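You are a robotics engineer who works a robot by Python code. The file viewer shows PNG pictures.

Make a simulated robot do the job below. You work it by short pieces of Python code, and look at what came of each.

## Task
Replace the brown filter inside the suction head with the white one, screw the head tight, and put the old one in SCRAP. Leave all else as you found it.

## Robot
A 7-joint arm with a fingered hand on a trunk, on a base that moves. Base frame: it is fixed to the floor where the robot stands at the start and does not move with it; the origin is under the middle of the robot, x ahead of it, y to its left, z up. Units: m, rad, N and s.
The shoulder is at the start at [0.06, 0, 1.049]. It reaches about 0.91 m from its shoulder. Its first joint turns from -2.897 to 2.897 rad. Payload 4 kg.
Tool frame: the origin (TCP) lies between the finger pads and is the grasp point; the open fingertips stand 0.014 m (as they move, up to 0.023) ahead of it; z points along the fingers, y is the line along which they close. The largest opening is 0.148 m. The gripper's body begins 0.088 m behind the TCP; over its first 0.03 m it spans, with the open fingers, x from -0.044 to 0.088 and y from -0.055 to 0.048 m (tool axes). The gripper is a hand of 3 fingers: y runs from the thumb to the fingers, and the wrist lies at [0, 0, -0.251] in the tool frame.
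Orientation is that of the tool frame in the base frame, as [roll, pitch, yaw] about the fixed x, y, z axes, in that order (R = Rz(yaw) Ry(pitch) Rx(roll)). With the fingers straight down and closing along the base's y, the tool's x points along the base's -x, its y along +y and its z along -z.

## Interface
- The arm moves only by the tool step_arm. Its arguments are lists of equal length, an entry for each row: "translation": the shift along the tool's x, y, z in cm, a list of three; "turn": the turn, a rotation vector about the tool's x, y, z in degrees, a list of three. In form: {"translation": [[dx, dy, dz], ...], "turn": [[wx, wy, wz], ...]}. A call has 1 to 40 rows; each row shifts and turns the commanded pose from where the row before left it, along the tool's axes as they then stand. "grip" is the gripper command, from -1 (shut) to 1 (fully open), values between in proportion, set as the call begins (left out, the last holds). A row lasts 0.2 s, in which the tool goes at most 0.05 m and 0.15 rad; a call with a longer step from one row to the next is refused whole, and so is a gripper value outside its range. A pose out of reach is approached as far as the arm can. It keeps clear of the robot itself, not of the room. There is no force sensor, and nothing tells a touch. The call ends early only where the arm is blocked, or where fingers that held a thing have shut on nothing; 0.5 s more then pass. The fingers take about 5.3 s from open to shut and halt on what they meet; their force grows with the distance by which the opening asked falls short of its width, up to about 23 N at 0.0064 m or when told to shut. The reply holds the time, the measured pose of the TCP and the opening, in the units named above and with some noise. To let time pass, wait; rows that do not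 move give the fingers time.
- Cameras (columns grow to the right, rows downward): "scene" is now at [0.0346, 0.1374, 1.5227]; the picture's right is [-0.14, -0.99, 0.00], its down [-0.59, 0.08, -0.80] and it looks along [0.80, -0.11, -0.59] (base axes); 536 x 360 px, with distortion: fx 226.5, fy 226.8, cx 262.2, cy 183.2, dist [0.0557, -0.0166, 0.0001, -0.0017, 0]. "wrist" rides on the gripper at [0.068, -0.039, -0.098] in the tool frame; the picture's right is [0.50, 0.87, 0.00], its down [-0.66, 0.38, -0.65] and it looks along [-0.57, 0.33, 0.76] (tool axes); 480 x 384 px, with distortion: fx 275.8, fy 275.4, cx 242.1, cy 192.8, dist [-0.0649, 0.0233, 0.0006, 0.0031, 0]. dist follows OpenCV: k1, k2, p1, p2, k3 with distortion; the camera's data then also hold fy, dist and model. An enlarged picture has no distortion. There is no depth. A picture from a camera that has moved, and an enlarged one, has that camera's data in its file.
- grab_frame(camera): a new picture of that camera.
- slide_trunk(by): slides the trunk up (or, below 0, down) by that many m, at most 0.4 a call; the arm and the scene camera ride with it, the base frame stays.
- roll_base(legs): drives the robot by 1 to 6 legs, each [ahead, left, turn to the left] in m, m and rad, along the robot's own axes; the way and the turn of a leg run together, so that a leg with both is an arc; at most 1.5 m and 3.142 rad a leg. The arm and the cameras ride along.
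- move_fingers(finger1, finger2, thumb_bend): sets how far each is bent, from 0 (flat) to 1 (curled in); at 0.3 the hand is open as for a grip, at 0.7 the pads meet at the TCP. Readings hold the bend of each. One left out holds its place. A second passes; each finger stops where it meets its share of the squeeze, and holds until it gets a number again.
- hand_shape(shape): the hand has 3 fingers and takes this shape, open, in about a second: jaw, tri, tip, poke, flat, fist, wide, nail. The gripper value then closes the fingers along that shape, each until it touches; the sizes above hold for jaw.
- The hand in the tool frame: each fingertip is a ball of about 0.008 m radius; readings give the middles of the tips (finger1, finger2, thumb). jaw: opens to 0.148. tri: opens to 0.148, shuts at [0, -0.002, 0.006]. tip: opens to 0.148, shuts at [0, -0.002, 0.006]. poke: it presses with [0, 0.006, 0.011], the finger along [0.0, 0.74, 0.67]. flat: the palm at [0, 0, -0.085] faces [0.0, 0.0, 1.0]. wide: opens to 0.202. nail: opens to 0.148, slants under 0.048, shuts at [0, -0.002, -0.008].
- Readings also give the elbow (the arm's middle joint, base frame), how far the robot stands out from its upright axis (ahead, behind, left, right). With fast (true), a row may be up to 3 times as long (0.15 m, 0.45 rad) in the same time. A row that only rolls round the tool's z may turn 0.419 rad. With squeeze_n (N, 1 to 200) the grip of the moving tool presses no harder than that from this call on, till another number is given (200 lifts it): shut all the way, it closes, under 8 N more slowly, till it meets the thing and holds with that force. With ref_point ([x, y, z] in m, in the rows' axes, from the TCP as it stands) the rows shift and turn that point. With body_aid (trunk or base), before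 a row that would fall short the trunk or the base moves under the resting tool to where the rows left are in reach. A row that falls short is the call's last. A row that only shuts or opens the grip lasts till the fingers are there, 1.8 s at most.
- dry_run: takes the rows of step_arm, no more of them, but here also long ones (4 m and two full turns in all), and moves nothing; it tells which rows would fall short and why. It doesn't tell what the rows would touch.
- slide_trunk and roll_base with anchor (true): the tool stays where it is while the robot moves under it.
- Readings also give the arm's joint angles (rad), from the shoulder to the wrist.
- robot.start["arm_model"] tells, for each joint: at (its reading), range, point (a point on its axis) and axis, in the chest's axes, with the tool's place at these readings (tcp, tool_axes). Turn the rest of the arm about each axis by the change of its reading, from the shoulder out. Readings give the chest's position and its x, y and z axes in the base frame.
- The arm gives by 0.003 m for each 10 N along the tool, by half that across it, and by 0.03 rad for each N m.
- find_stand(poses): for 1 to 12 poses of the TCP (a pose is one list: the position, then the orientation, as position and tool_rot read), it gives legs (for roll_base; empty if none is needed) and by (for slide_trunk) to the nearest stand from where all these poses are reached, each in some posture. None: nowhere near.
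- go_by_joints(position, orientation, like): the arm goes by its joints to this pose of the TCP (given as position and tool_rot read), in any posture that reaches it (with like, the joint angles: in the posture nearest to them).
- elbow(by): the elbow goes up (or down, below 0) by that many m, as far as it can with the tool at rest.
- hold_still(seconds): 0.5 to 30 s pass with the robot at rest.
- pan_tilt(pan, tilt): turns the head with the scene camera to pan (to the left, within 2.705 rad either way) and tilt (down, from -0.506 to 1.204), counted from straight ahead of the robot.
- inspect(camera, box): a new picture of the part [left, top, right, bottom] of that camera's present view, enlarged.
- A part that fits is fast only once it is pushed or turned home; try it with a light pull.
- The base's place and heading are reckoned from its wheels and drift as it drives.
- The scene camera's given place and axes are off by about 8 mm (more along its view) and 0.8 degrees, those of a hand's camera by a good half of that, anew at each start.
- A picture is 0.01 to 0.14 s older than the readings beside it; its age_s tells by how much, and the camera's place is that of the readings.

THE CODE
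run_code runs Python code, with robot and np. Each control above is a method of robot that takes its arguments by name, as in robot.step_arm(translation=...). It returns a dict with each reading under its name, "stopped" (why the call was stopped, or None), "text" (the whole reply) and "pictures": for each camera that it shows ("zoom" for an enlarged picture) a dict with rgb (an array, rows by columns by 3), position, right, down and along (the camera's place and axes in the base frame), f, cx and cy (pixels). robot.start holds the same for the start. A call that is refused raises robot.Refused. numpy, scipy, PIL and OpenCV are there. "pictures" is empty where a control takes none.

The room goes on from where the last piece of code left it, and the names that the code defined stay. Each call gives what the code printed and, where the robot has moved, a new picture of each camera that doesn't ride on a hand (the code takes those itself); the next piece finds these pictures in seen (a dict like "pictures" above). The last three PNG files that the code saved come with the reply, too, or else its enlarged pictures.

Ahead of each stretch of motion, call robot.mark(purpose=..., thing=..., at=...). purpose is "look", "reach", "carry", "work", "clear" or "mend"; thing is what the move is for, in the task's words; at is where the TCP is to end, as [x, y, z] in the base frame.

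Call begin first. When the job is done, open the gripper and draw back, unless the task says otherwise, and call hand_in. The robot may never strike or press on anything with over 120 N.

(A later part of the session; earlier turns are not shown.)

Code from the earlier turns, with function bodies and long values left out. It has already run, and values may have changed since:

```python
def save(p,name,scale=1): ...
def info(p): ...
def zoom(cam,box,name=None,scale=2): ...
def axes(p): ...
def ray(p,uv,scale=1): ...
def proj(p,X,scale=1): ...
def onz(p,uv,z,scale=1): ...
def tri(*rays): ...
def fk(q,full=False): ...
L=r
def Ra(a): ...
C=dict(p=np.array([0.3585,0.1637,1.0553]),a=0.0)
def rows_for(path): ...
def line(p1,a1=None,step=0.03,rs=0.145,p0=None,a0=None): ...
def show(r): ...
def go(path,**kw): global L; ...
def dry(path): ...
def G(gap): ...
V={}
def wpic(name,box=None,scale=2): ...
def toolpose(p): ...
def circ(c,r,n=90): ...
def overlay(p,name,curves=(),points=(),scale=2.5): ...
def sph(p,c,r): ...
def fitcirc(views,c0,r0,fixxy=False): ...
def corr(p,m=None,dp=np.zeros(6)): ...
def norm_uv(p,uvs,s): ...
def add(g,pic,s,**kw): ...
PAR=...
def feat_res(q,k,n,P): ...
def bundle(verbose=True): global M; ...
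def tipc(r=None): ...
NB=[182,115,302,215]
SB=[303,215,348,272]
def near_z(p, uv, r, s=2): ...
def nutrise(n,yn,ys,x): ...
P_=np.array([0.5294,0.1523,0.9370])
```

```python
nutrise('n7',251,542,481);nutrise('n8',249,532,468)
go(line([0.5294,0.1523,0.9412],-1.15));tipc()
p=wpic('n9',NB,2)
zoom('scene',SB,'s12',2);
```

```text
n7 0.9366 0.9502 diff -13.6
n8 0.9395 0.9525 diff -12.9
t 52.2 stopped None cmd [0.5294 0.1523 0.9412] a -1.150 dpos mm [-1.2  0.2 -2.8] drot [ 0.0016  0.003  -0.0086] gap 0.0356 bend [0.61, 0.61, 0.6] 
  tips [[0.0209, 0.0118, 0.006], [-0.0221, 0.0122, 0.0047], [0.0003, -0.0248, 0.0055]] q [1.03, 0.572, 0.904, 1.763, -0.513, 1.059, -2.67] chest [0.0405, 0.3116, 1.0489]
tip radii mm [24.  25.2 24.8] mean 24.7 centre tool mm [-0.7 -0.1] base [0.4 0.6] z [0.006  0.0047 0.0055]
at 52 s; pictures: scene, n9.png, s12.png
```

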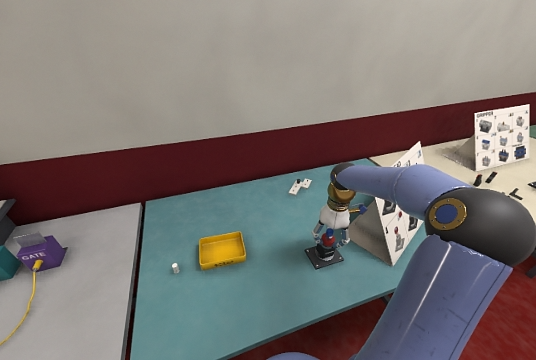

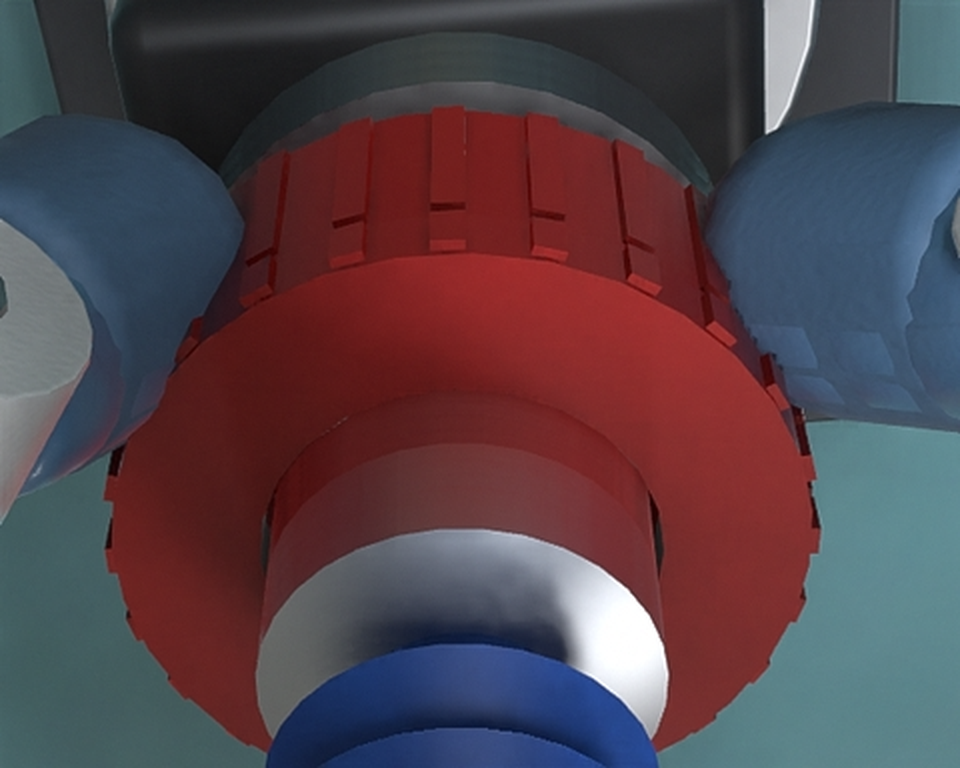

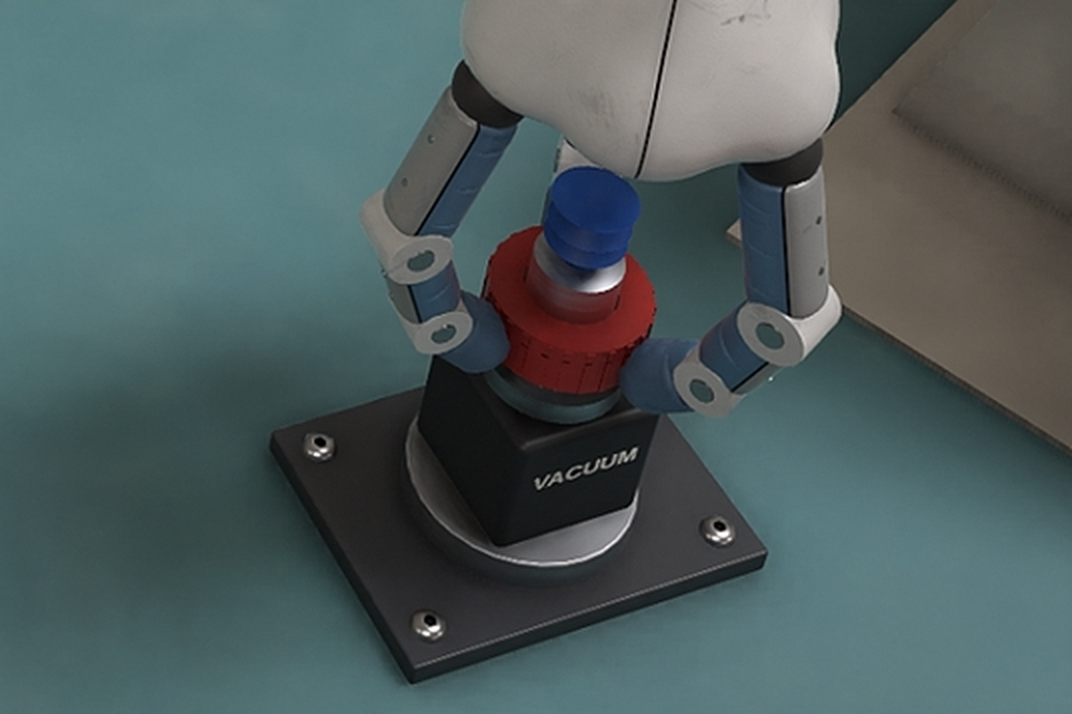

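```python
nutrise('n9',254,528,463)
def rewind(P_,a0,a1,n=18):
    w=np.minimum(np.minimum(np.arange(1,n+1),np.arange(n,0,-1)),3.0);s=np.cumsum(w)/w.sum()
    return [(np.array(P_,float),a0+(a1-a0)*x) for x in s]
P_=np.array([0.5294,0.1523,0.9383])
go([(P_,C['a'])]*3+rewind(P_,C['a'],4.8),grip=G(0.058))
p=wpic('n10',NB,2)
go([(P_,C['a'])]*2+line([0.5294,0.1523,0.9415],2.8),grip=-1);tipc()
p=wpic('n11',NB,2)
zoom('scene',SB,'s13',2);
```

```text
n9 0.9410 0.9532 diff -12.1
t 56.7 stopped None cmd [0.5294 0.1523 0.9383] a 4.800 dpos mm [-1.3 -1.  -0.6] drot [-0.0016 -0.004  -0.0024] gap 0.0584 bend [0.54, 0.54, 0.54] 
  tips [[0.0319, 0.0179, 0.0063], [-0.0319, 0.0176, 0.0063], [-0.0002, -0.0358, 0.0063]] q [0.086, 0.438, -0.349, 1.754, 0.18, 0.983, 2.721] chest [0.0403, 0.3119, 1.0494]
t 61.3 stopped None cmd [0.5294 0.1523 0.9415] a 2.800 dpos mm [-0.7 -0.3 -2.5] drot [-0.0026 -0.002  -0.0074] gap 0.0371 bend [0.61, 0.62, 0.6] 
  tips [[0.0212, 0.0123, 0.0051], [-0.0212, 0.0127, 0.0051], [0.0001, -0.025, 0.0049]] q [0.405, 0.414, 0.061, 1.759, -0.033, 0.969, 0.894] chest [0.0405, 0.3118, 1.0493]
tip radii mm [24.5 24.7 25. ] mean 24.7 centre tool mm [-0.1 -0.3] base [-0.2  0.2] z [0.0051 0.0051 0.0049]
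at 61 s; pictures: scene, n10.png, n11.png, s13.png
```

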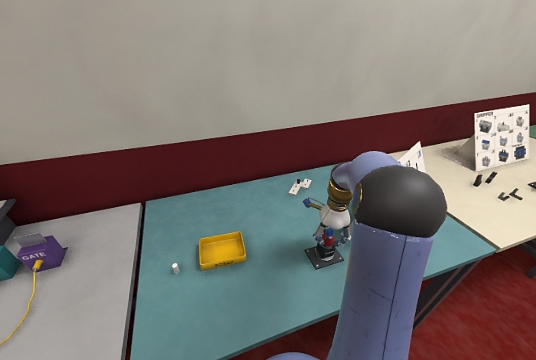

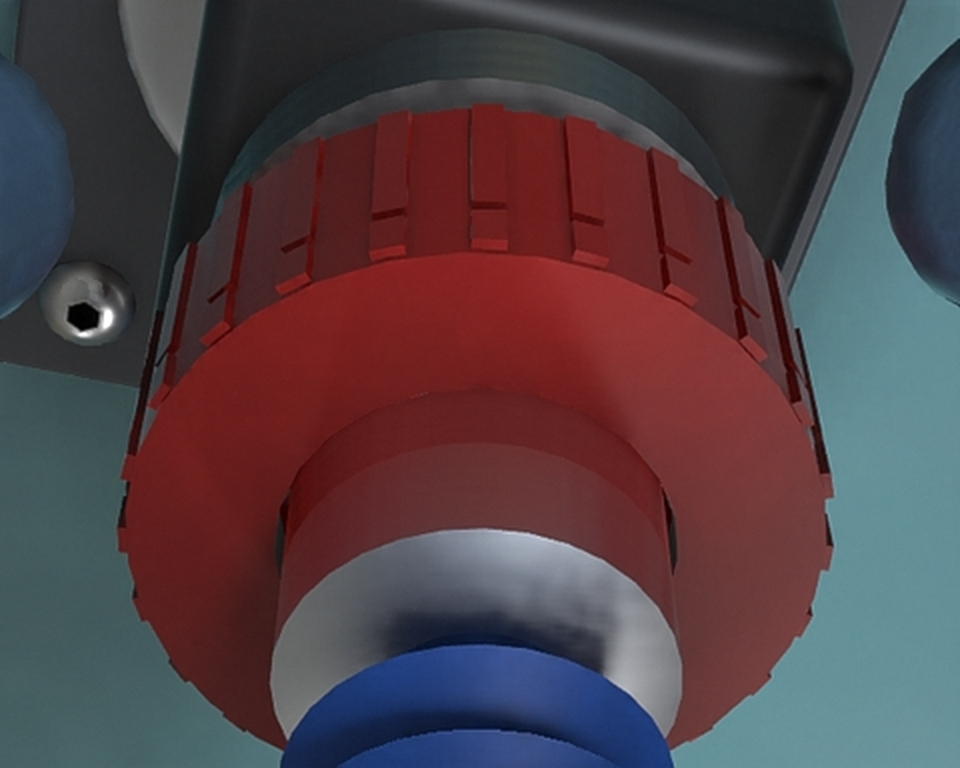

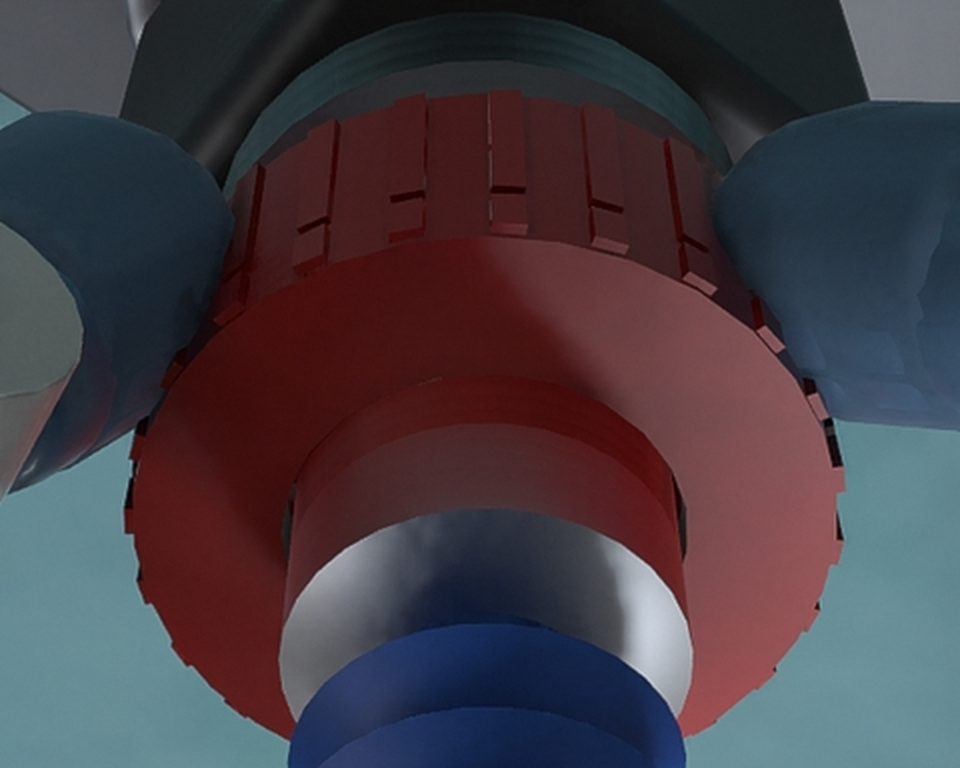

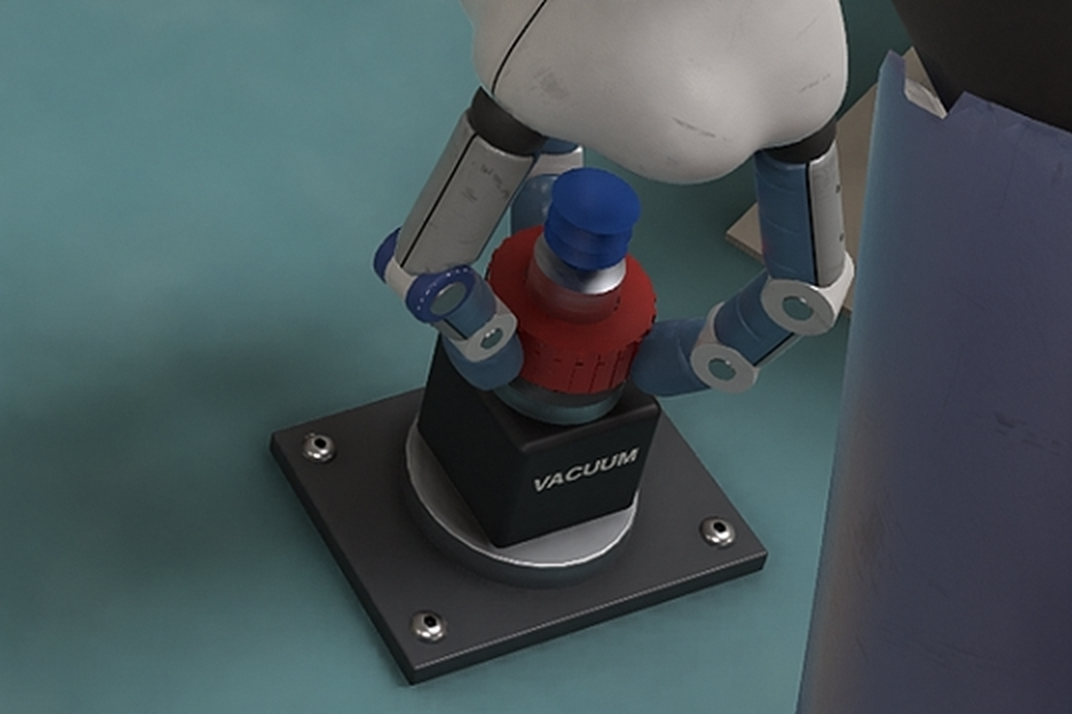

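```python
nutrise('n10',253,528,477);nutrise('n11',237,508,486)
go(line([0.5294,0.1523,0.9422],0.8));tipc()
p=wpic('n12',NB,2)
zoom('scene',SB,'s14',2);
```

```text
n10 0.9381 0.9504 diff -12.2
n11 0.9399 0.9521 diff -12.1
t 64.5 stopped None cmd [0.5294 0.1523 0.9422] a 0.800 dpos mm [-0.8  0.3 -2.6] drot [-0.0016  0.     -0.0064] gap 0.0357 bend [0.61, 0.62, 0.6] 
  tips [[0.0223, 0.013, 0.0052], [-0.0198, 0.0128, 0.0057], [0.0001, -0.025, 0.0049]] q [0.723, 0.452, 0.466, 1.756, -0.236, 0.988, -0.942] chest [0.0404, 0.3117, 1.0496]
tip radii mm [25.8 23.5 25. ] mean 24.8 centre tool mm [ 1.3 -0.2] base [-1.1  0.8] z [0.0052 0.0057 0.0049]
at 64 s; pictures: scene, n12.png, s14.png
```

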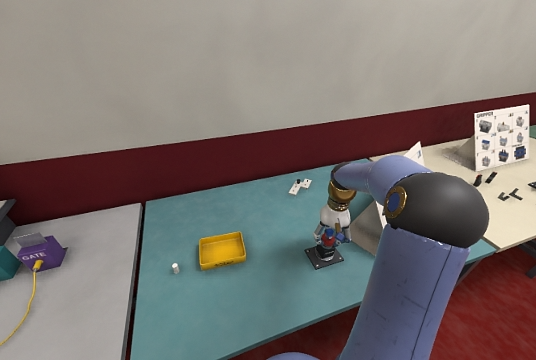

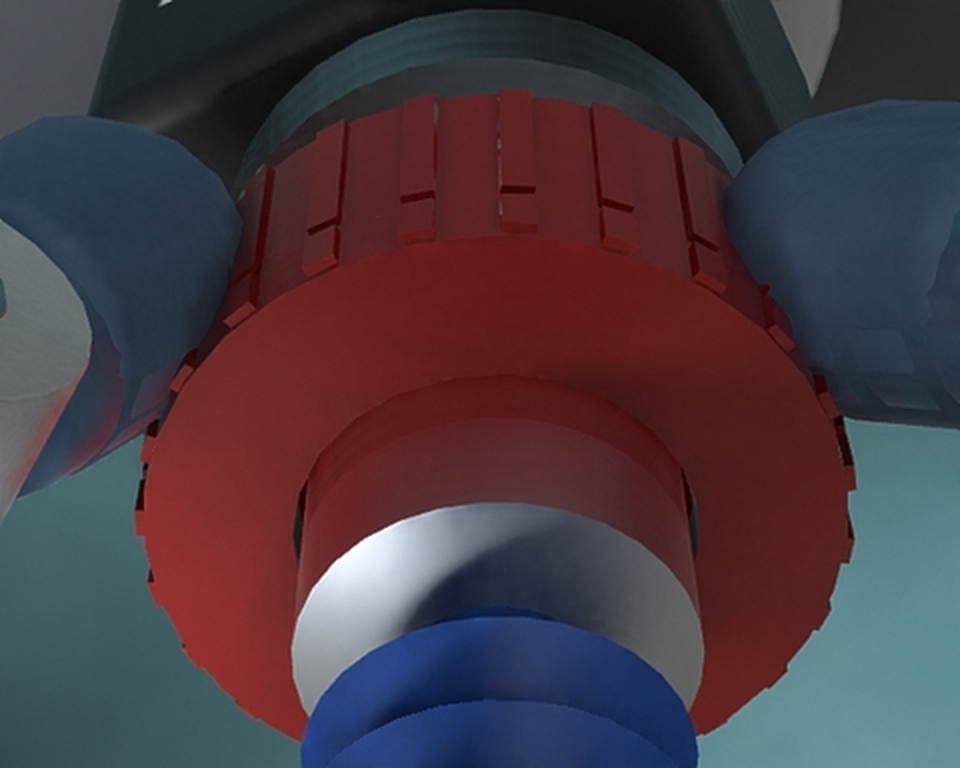

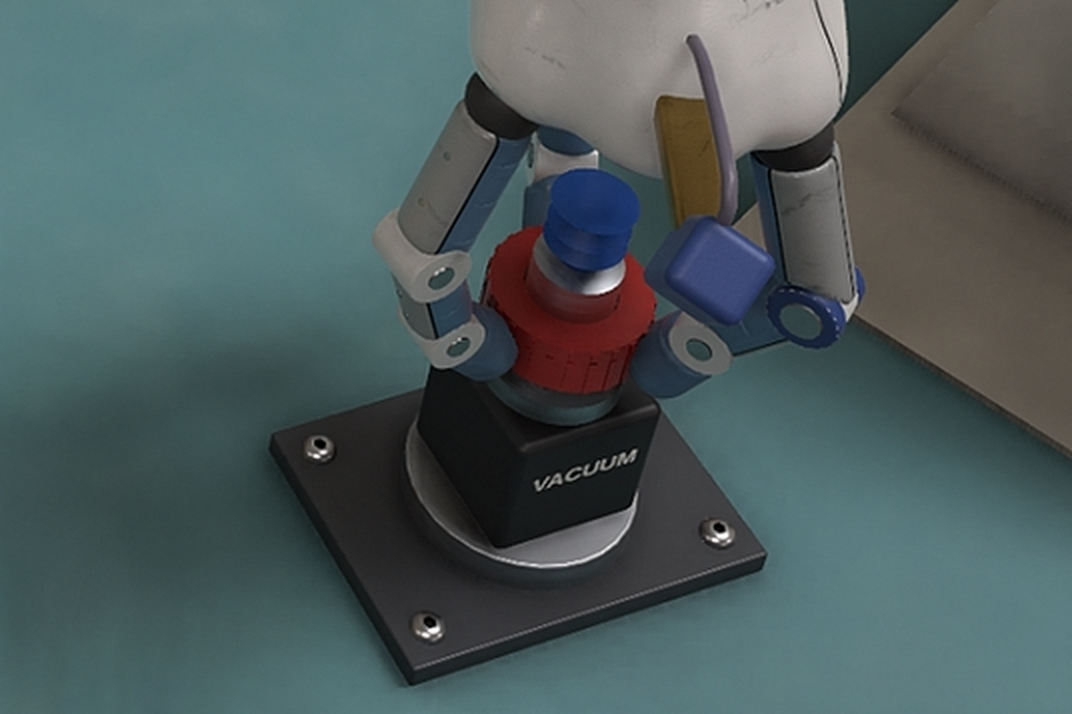

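```python
nutrise('n12',238,502,498)
go(line([0.5294,0.1523,0.9428],-1.2));tipc()
p=wpic('n13',NB,2)
zoom('scene',SB,'s15',2);
```

```text
n12 0.9404 0.9520 diff -11.6
t 67.6 stopped None cmd [0.5294 0.1523 0.9428] a -1.200 dpos mm [-0.3  0.7 -2.8] drot [-0.0016 -0.002  -0.0106] gap 0.0351 bend [0.61, 0.61, 0.6] 
  tips [[0.0207, 0.0127, 0.0053], [-0.0202, 0.0133, 0.0058], [0.0001, -0.025, 0.0049]] q [1.031, 0.578, 0.911, 1.751, -0.511, 1.07, -2.726] chest [0.0408, 0.312, 1.0489]
tip radii mm [24.3 24.1 25. ] mean 24.5 centre tool mm [ 0.1 -0.5] base [ 0.5 -0.3] z [0.0053 0.0058 0.0049]
at 68 s; pictures: scene, n13.png, s15.png
```

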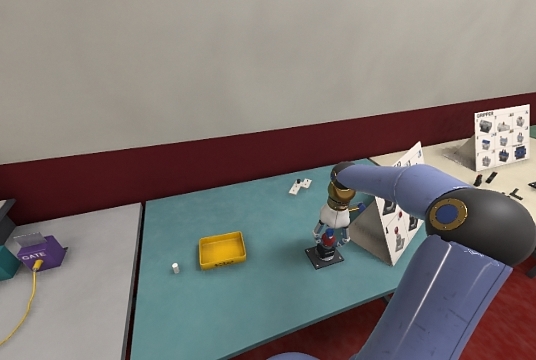

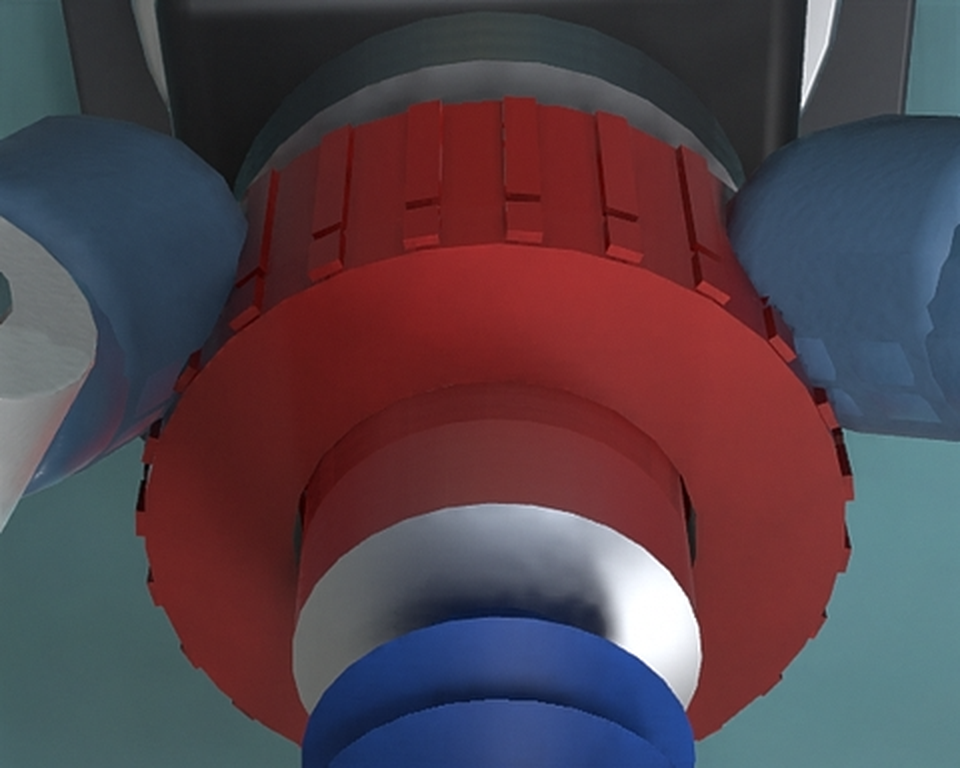

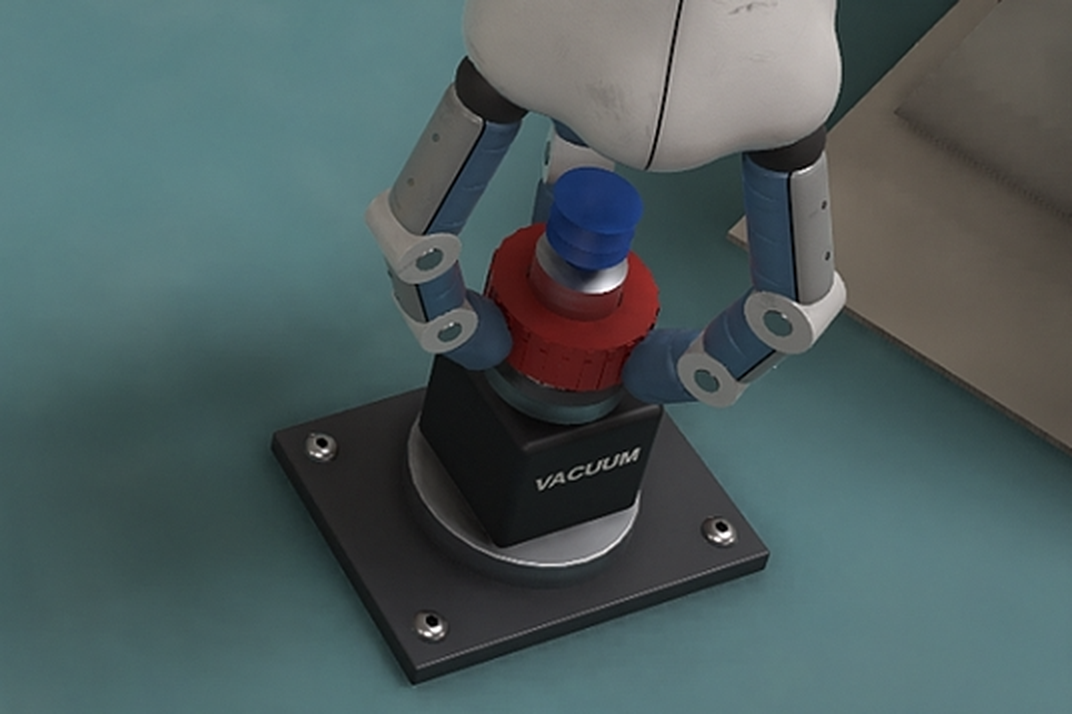

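```python
nutrise('n13',244,503,497)
def fkd(r=None):
    r=r or L
    pp,RR=fk(r['joint angles']);Rz=np.array(r['chest axes']).T
    return Rz@pp+r['chest position']-C['p']
print(fkd()*1e3)
P_=np.array([0.5294,0.1523,0.9397])
go([(P_,C['a'])]*3+rewind(P_,C['a'],4.8),grip=G(0.058));print(fkd()*1e3)
p=wpic('n14',NB,2)
go([(P_,C['a'])]*2+line([0.5294,0.1523,0.9430],2.8),grip=-1);print(fkd()*1e3)
for z_,a_ in ((0.9435,0.8),(0.944,-1.2)):
    if fkd()[2]>-0.0012: break
    go(line([0.5294,0.1523,z_],a_));print(fkd()*1e3)
p=wpic('n15',NB,2)
zoom('scene',SB,'s16',2);
```

```text
n13 0.9416 0.9526 diff -11.0
[ 0.2822  2.1032 -2.2015]
t 72.3 stopped None cmd [0.5294 0.1523 0.9397] a 4.800 dpos mm [-0.6 -1.8  0. ] drot [ 0.0006 -0.002  -0.0034] gap 0.0591 bend [0.55, 0.54, 0.54] 
  tips [[0.0315, 0.0178, 0.0061], [-0.0321, 0.019, 0.0059], [-0.0005, -0.0375, 0.007]] q [0.079, 0.438, -0.36, 1.754, 0.182, 0.984, 2.719] chest [0.04, 0.3119, 1.0494]
[-1.546   0.066  -0.2034]
t 77.1 stopped None cmd [0.5294 0.1523 0.943 ] a 2.800 dpos mm [-0.8 -1.  -0.9] drot [-0.0026  0.001  -0.0104] gap 0.0374 bend [0.62, 0.61, 0.6] 
  tips [[0.0195, 0.0119, 0.0058], [-0.0221, 0.0129, 0.0049], [0.0004, -0.025, 0.0047]] q [0.4, 0.41, 0.054, 1.754, -0.026, 0.976, 0.885] chest [0.0401, 0.3118, 1.0489]
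[-1.0421  1.1697 -0.8326]
at 77 s; pictures: scene, n14.png, n15.png, s16.png
```

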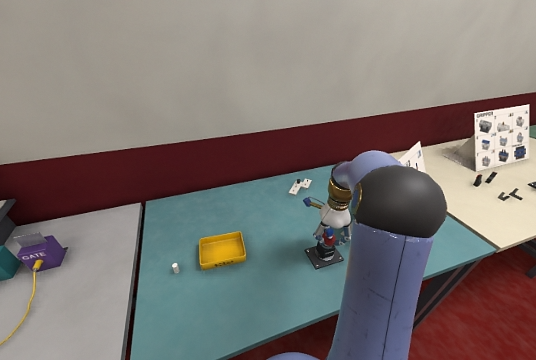

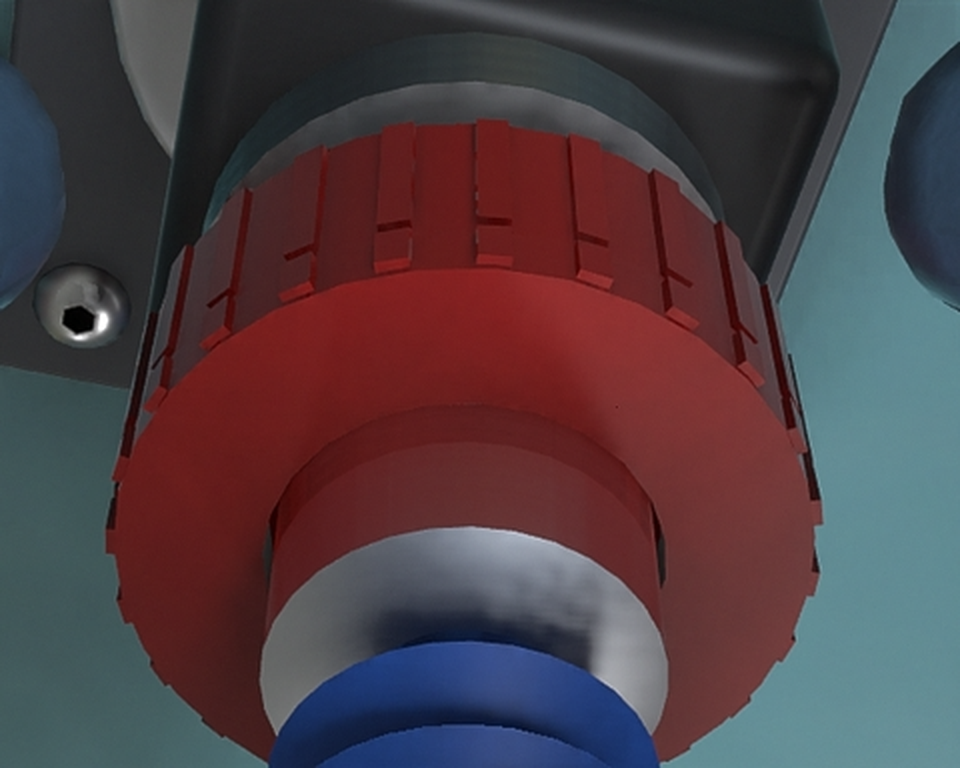

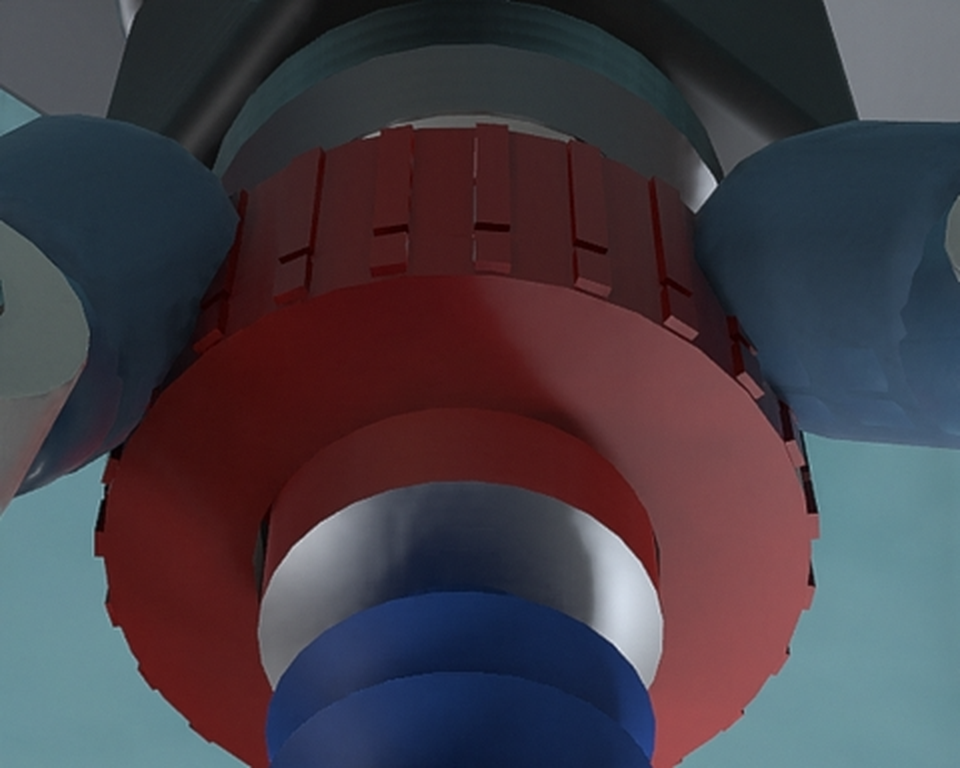

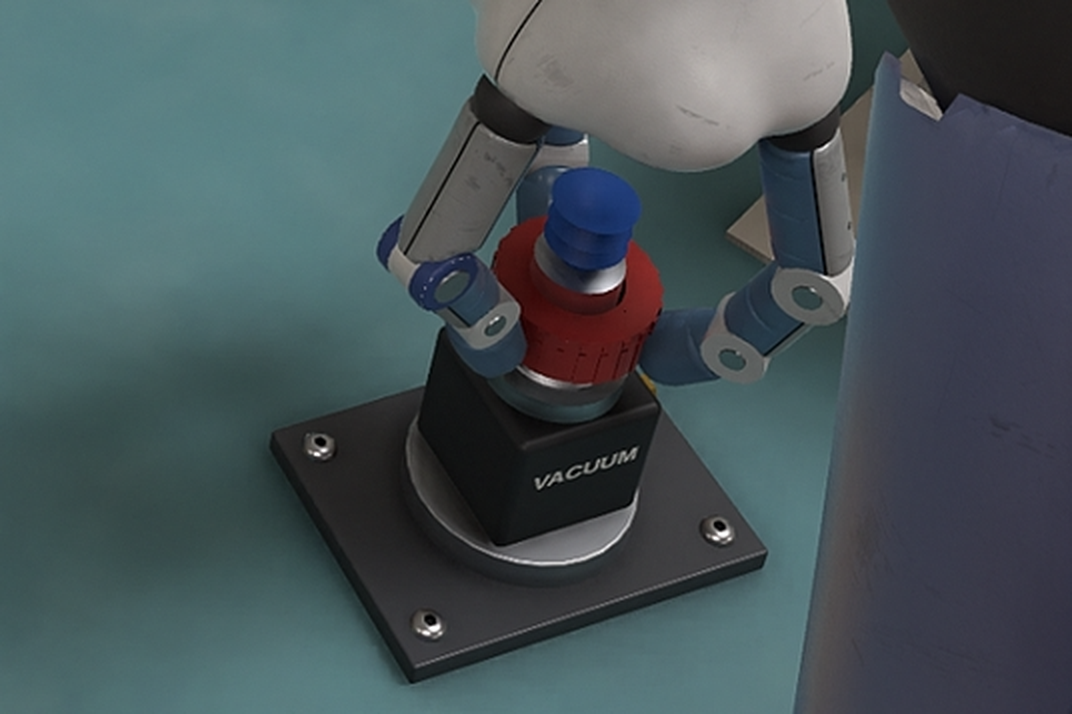

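```python
nutrise('n14',268,526,464);nutrise('n15',275,481,459)
robot.mark(purpose='carry',thing='red nut of the suction head',at=[0.47,0.29,0.862])
go(line([0.5294,0.1525,0.965],step=0.004));print(fkd()*1e3)
p=wpic('n16',NB,2);p=wpic('w16z',[120,0,370,290],2.5)
zoom('scene',SB,'s17',2);
```

```text
n14 0.9410 0.9515 diff -10.5
n15 0.9453 0.9511 diff -5.8
t 78.5 stopped None cmd [0.5294 0.1525 0.965 ] a 2.800 dpos mm [ 0.2 -0.3 -2.1] drot [-0.0016  0.004  -0.0064] gap 0.0379 bend [0.62, 0.61, 0.6] 
  tips [[0.0185, 0.0119, 0.0053], [-0.0212, 0.0125, 0.005], [0.0004, -0.025, 0.0047]] q [0.398, 0.384, 0.052, 1.723, -0.023, 1.031, 0.885] chest [0.0402, 0.3119, 1.0489]
[-0.0491  0.9526 -1.9155]
at 79 s; pictures: scene, n16.png, w16z.png, s17.png
```

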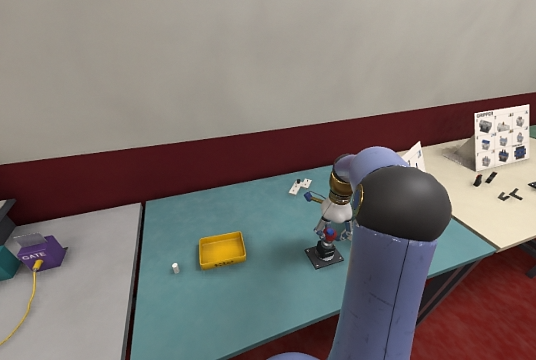

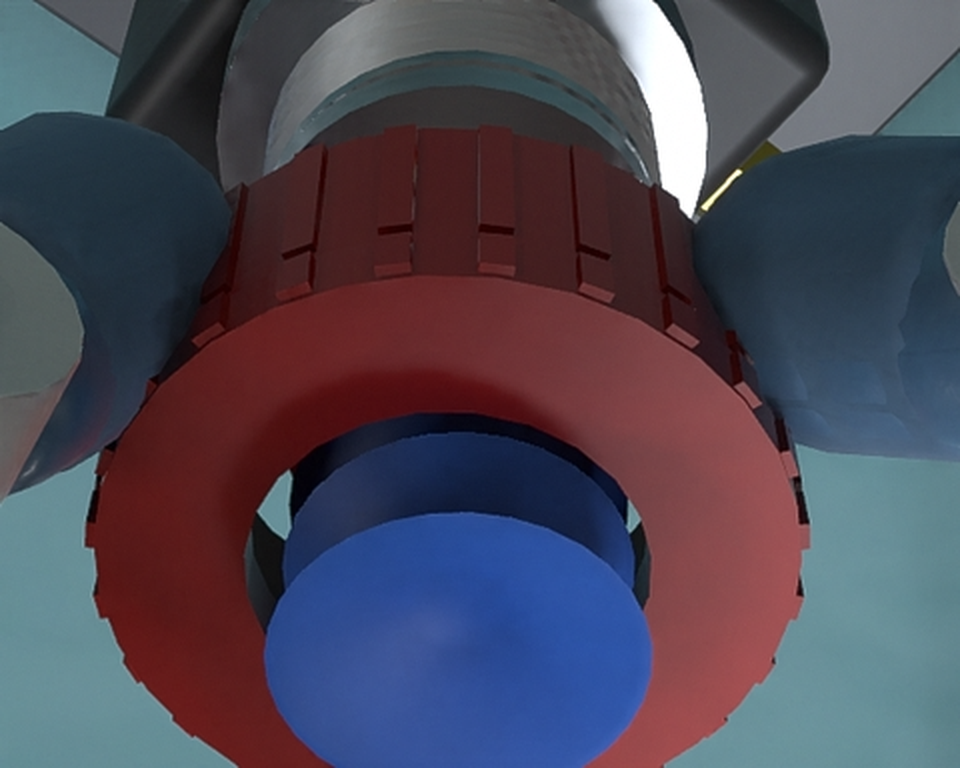

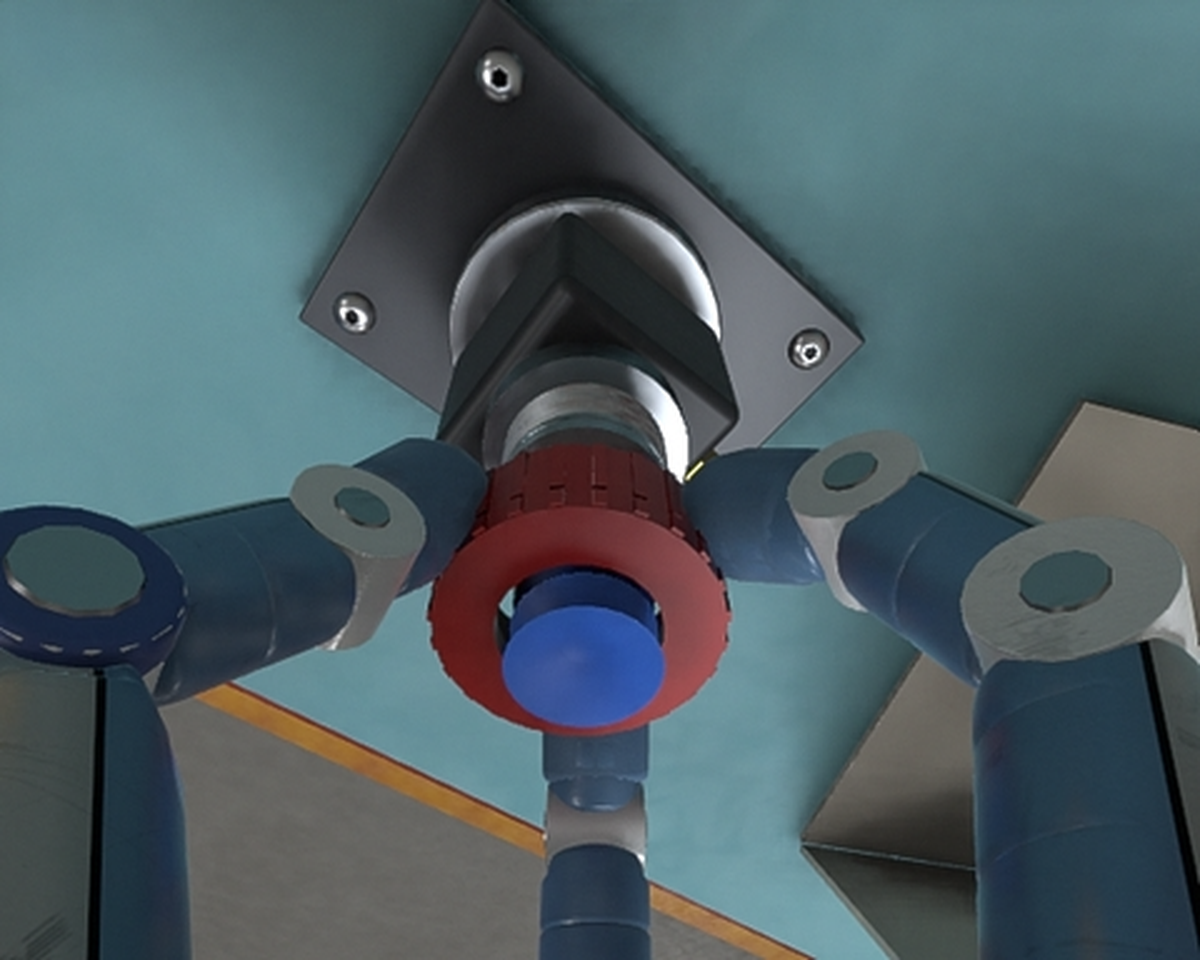

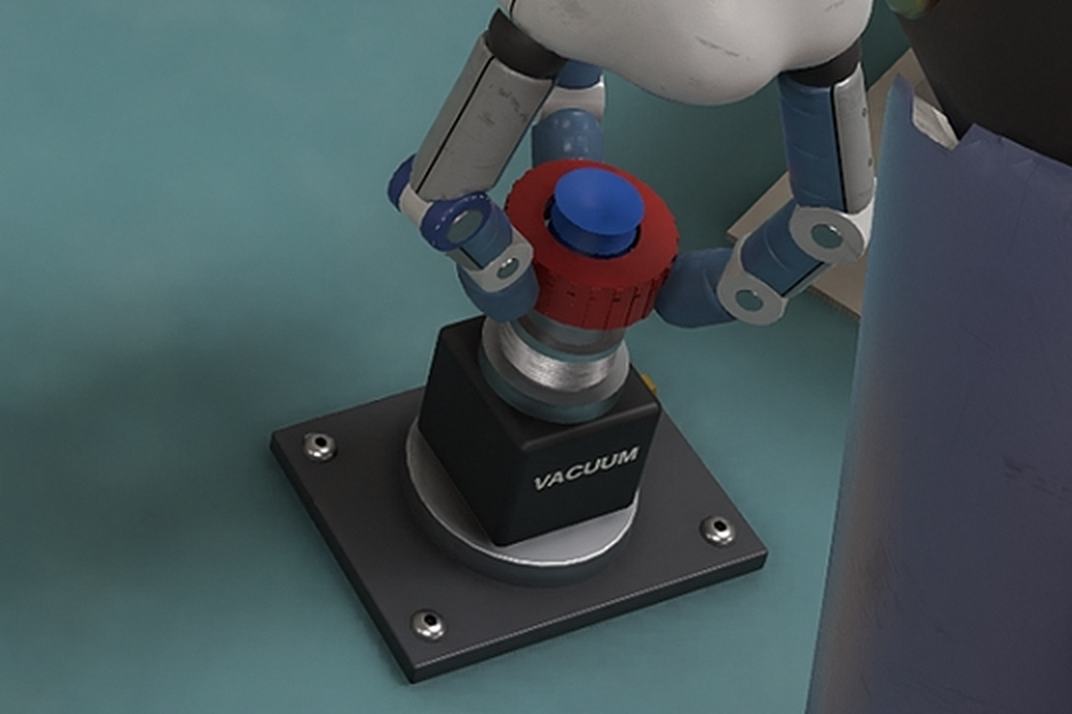

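```python
add('v16','w16z',2.5,sBL=(499,77),sBR=(811,353),sFL=(351,317),cBR=(864,341),cFL=(299,318))
def bez(pts,a1=None,step=0.03,rs=0.145,a0=None):
    # smooth curve through control points (de Casteljau), eased at both ends
    pts=np.array(pts,float);a0=C['a'] if a0 is None else a0;a1=a0 if a1 is None else a1
    u=np.linspace(0,1,400);Q=np.repeat(pts[None],len(u),0)
    while Q.shape[1]>1: Q=Q[:,:-1]*(1-u)[:,None,None]+Q[:,1:]*u[:,None,None]
    Q=Q[:,0];s=np.r_[0,np.cumsum(np.linalg.norm(np.diff(Q,axis=0),axis=1))]
    n=2
    while True:
        w=np.minimum(np.minimum(np.arange(1,n+1),np.arange(n,0,-1)),2.5);w=w/w.sum()
        if w.max()*s[-1]<=step and w.max()*abs(a1-a0)<=rs: break
        n+=1
    return [(np.array([np.interp(x*s[-1],s,Q[:,k]) for k in range(3)]),a0+(a1-a0)*x) for x in np.cumsum(w)]
NUT=np.array([0.47,0.285])
path=line([0.5294,0.1525,0.992],step=0.006)+bez([[0.5294,0.1525,0.992],[0.5294,0.1525,1.03],[*NUT,1.02],[*NUT,0.872]])
go(path);print(fkd()*1e3);tipc()
p=wpic('n17',[170,100,314,240],2);p=wpic('w17')
zoom('scene',[268,222,350,305],'s18',2);
```

```text
t 81.9 stopped None cmd [0.47  0.285 0.872] a 2.800 dpos mm [-1.  -1.  -1.2] drot [-0.0016  0.002  -0.0064] gap 0.038 bend [0.63, 0.61, 0.59] 
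  tips [[0.0193, 0.0113, 0.0051], [-0.0222, 0.012, 0.0049], [-0.0006, -0.026, 0.0052]] q [0.173, 0.332, 0.113, 2.157, -0.063, 0.653, 1.208] chest [0.0402, 0.3119, 1.0489]
[-0.7121  0.6454 -1.4788]
tip radii mm [22.4 25.2 26. ] mean 24.5 centre tool mm [-1.7 -1.5] base [-2.1  0.8] z [0.0051 0.0049 0.0052]
at 82 s; pictures: scene, n17.png, w17.png, s18.png
```

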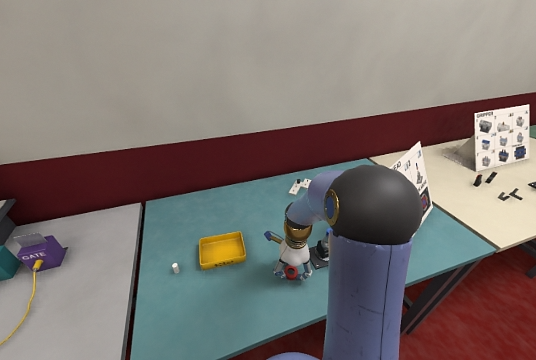

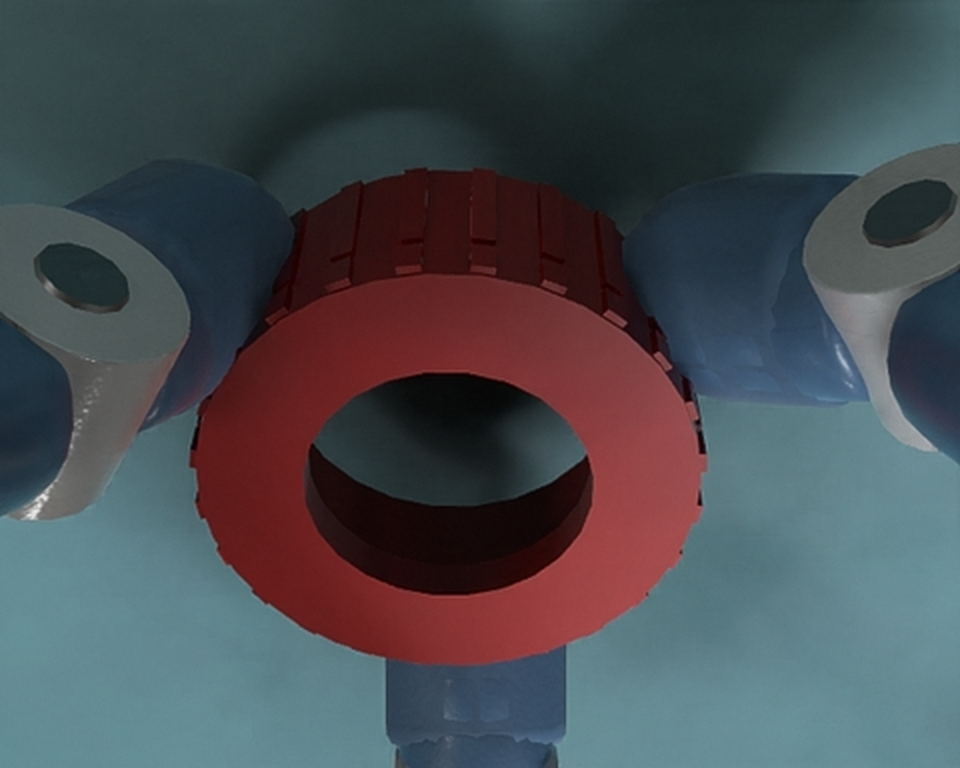

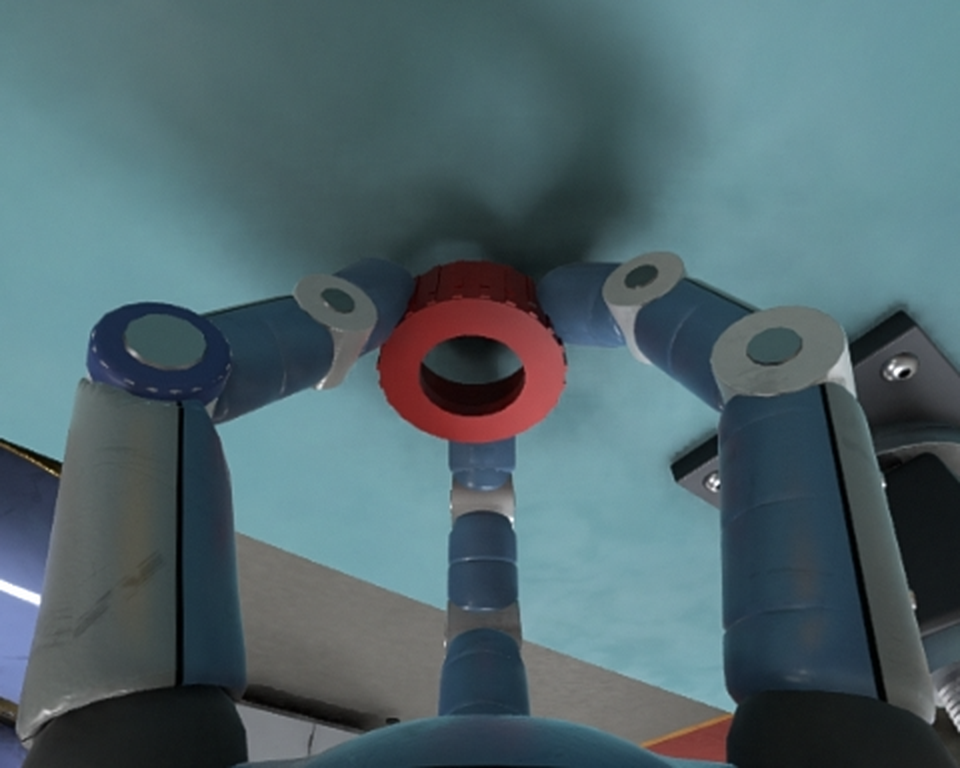

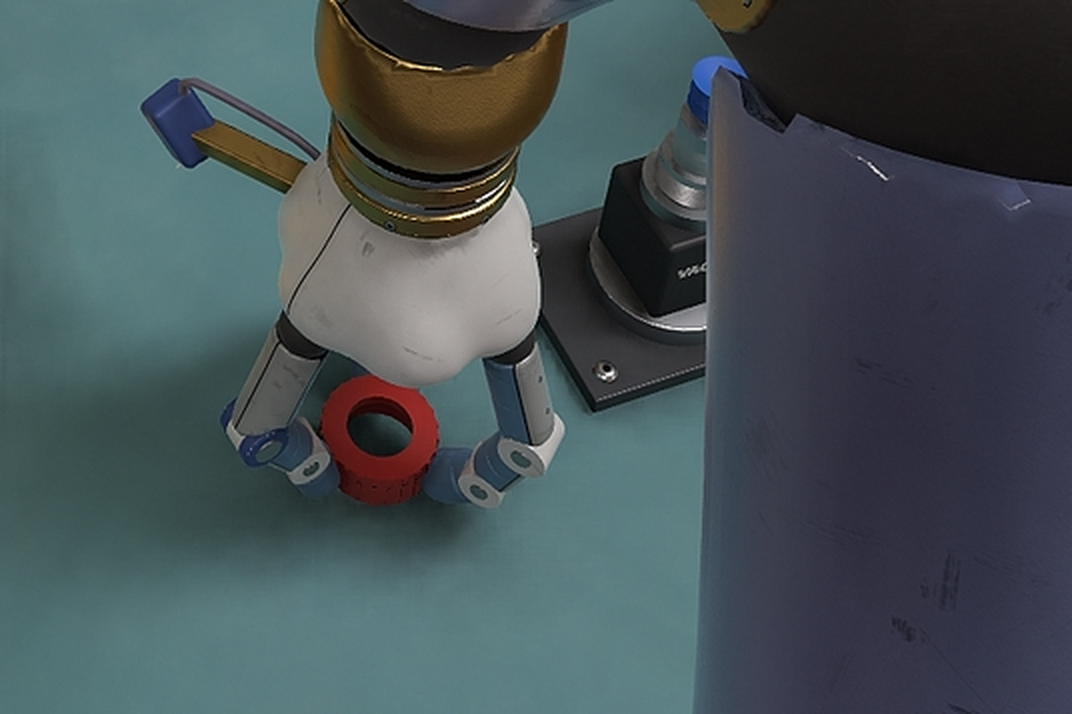

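```python
go(line([*NUT,0.860],step=0.004));print(fkd()*1e3)
p=wpic('n18',[170,100,314,240],2)
robot.mark(purpose='clear',thing='red nut of the suction head',at=[*NUT,0.90])
go([(C['p'],C['a'])],grip=G(0.056));print(fkd()*1e3)
p=wpic('n19',[170,100,314,240],2)
zoom('scene',[268,222,350,305],'s19',2);
```

```text
t 83.0 stopped None cmd [0.47  0.285 0.86 ] a 2.800 dpos mm [-0.9  0.6  3.1] drot [ 0.0056  0.004  -0.0044] gap 0.0387 bend [0.63, 0.62, 0.59] 
  tips [[0.0193, 0.0113, 0.0051], [-0.0208, 0.0122, 0.0046], [-0.0006, -0.026, 0.0052]] q [0.18, 0.349, 0.113, 2.161, -0.056, 0.634, 1.197] chest [0.0385, 0.3113, 1.0499]
[-2.6431 -0.9154  4.7695]
t 84.5 stopped None cmd [0.47  0.285 0.86 ] a 2.800 dpos mm [-0.1 -0.9  3.2] drot [-0.0006  0.005  -0.0064] gap 0.0612 bend [0.54, 0.56, 0.53] 
  tips [[0.0324, 0.0183, 0.0046], [-0.03, 0.0176, 0.005], [0.0001, -0.0379, 0.0057]] q [0.175, 0.346, 0.11, 2.162, -0.063, 0.63, 1.204] chest [0.0386, 0.3113, 1.0497]
[-1.4762 -1.391   5.4139]
at 84 s; pictures: scene, n18.png, n19.png, s19.png
```

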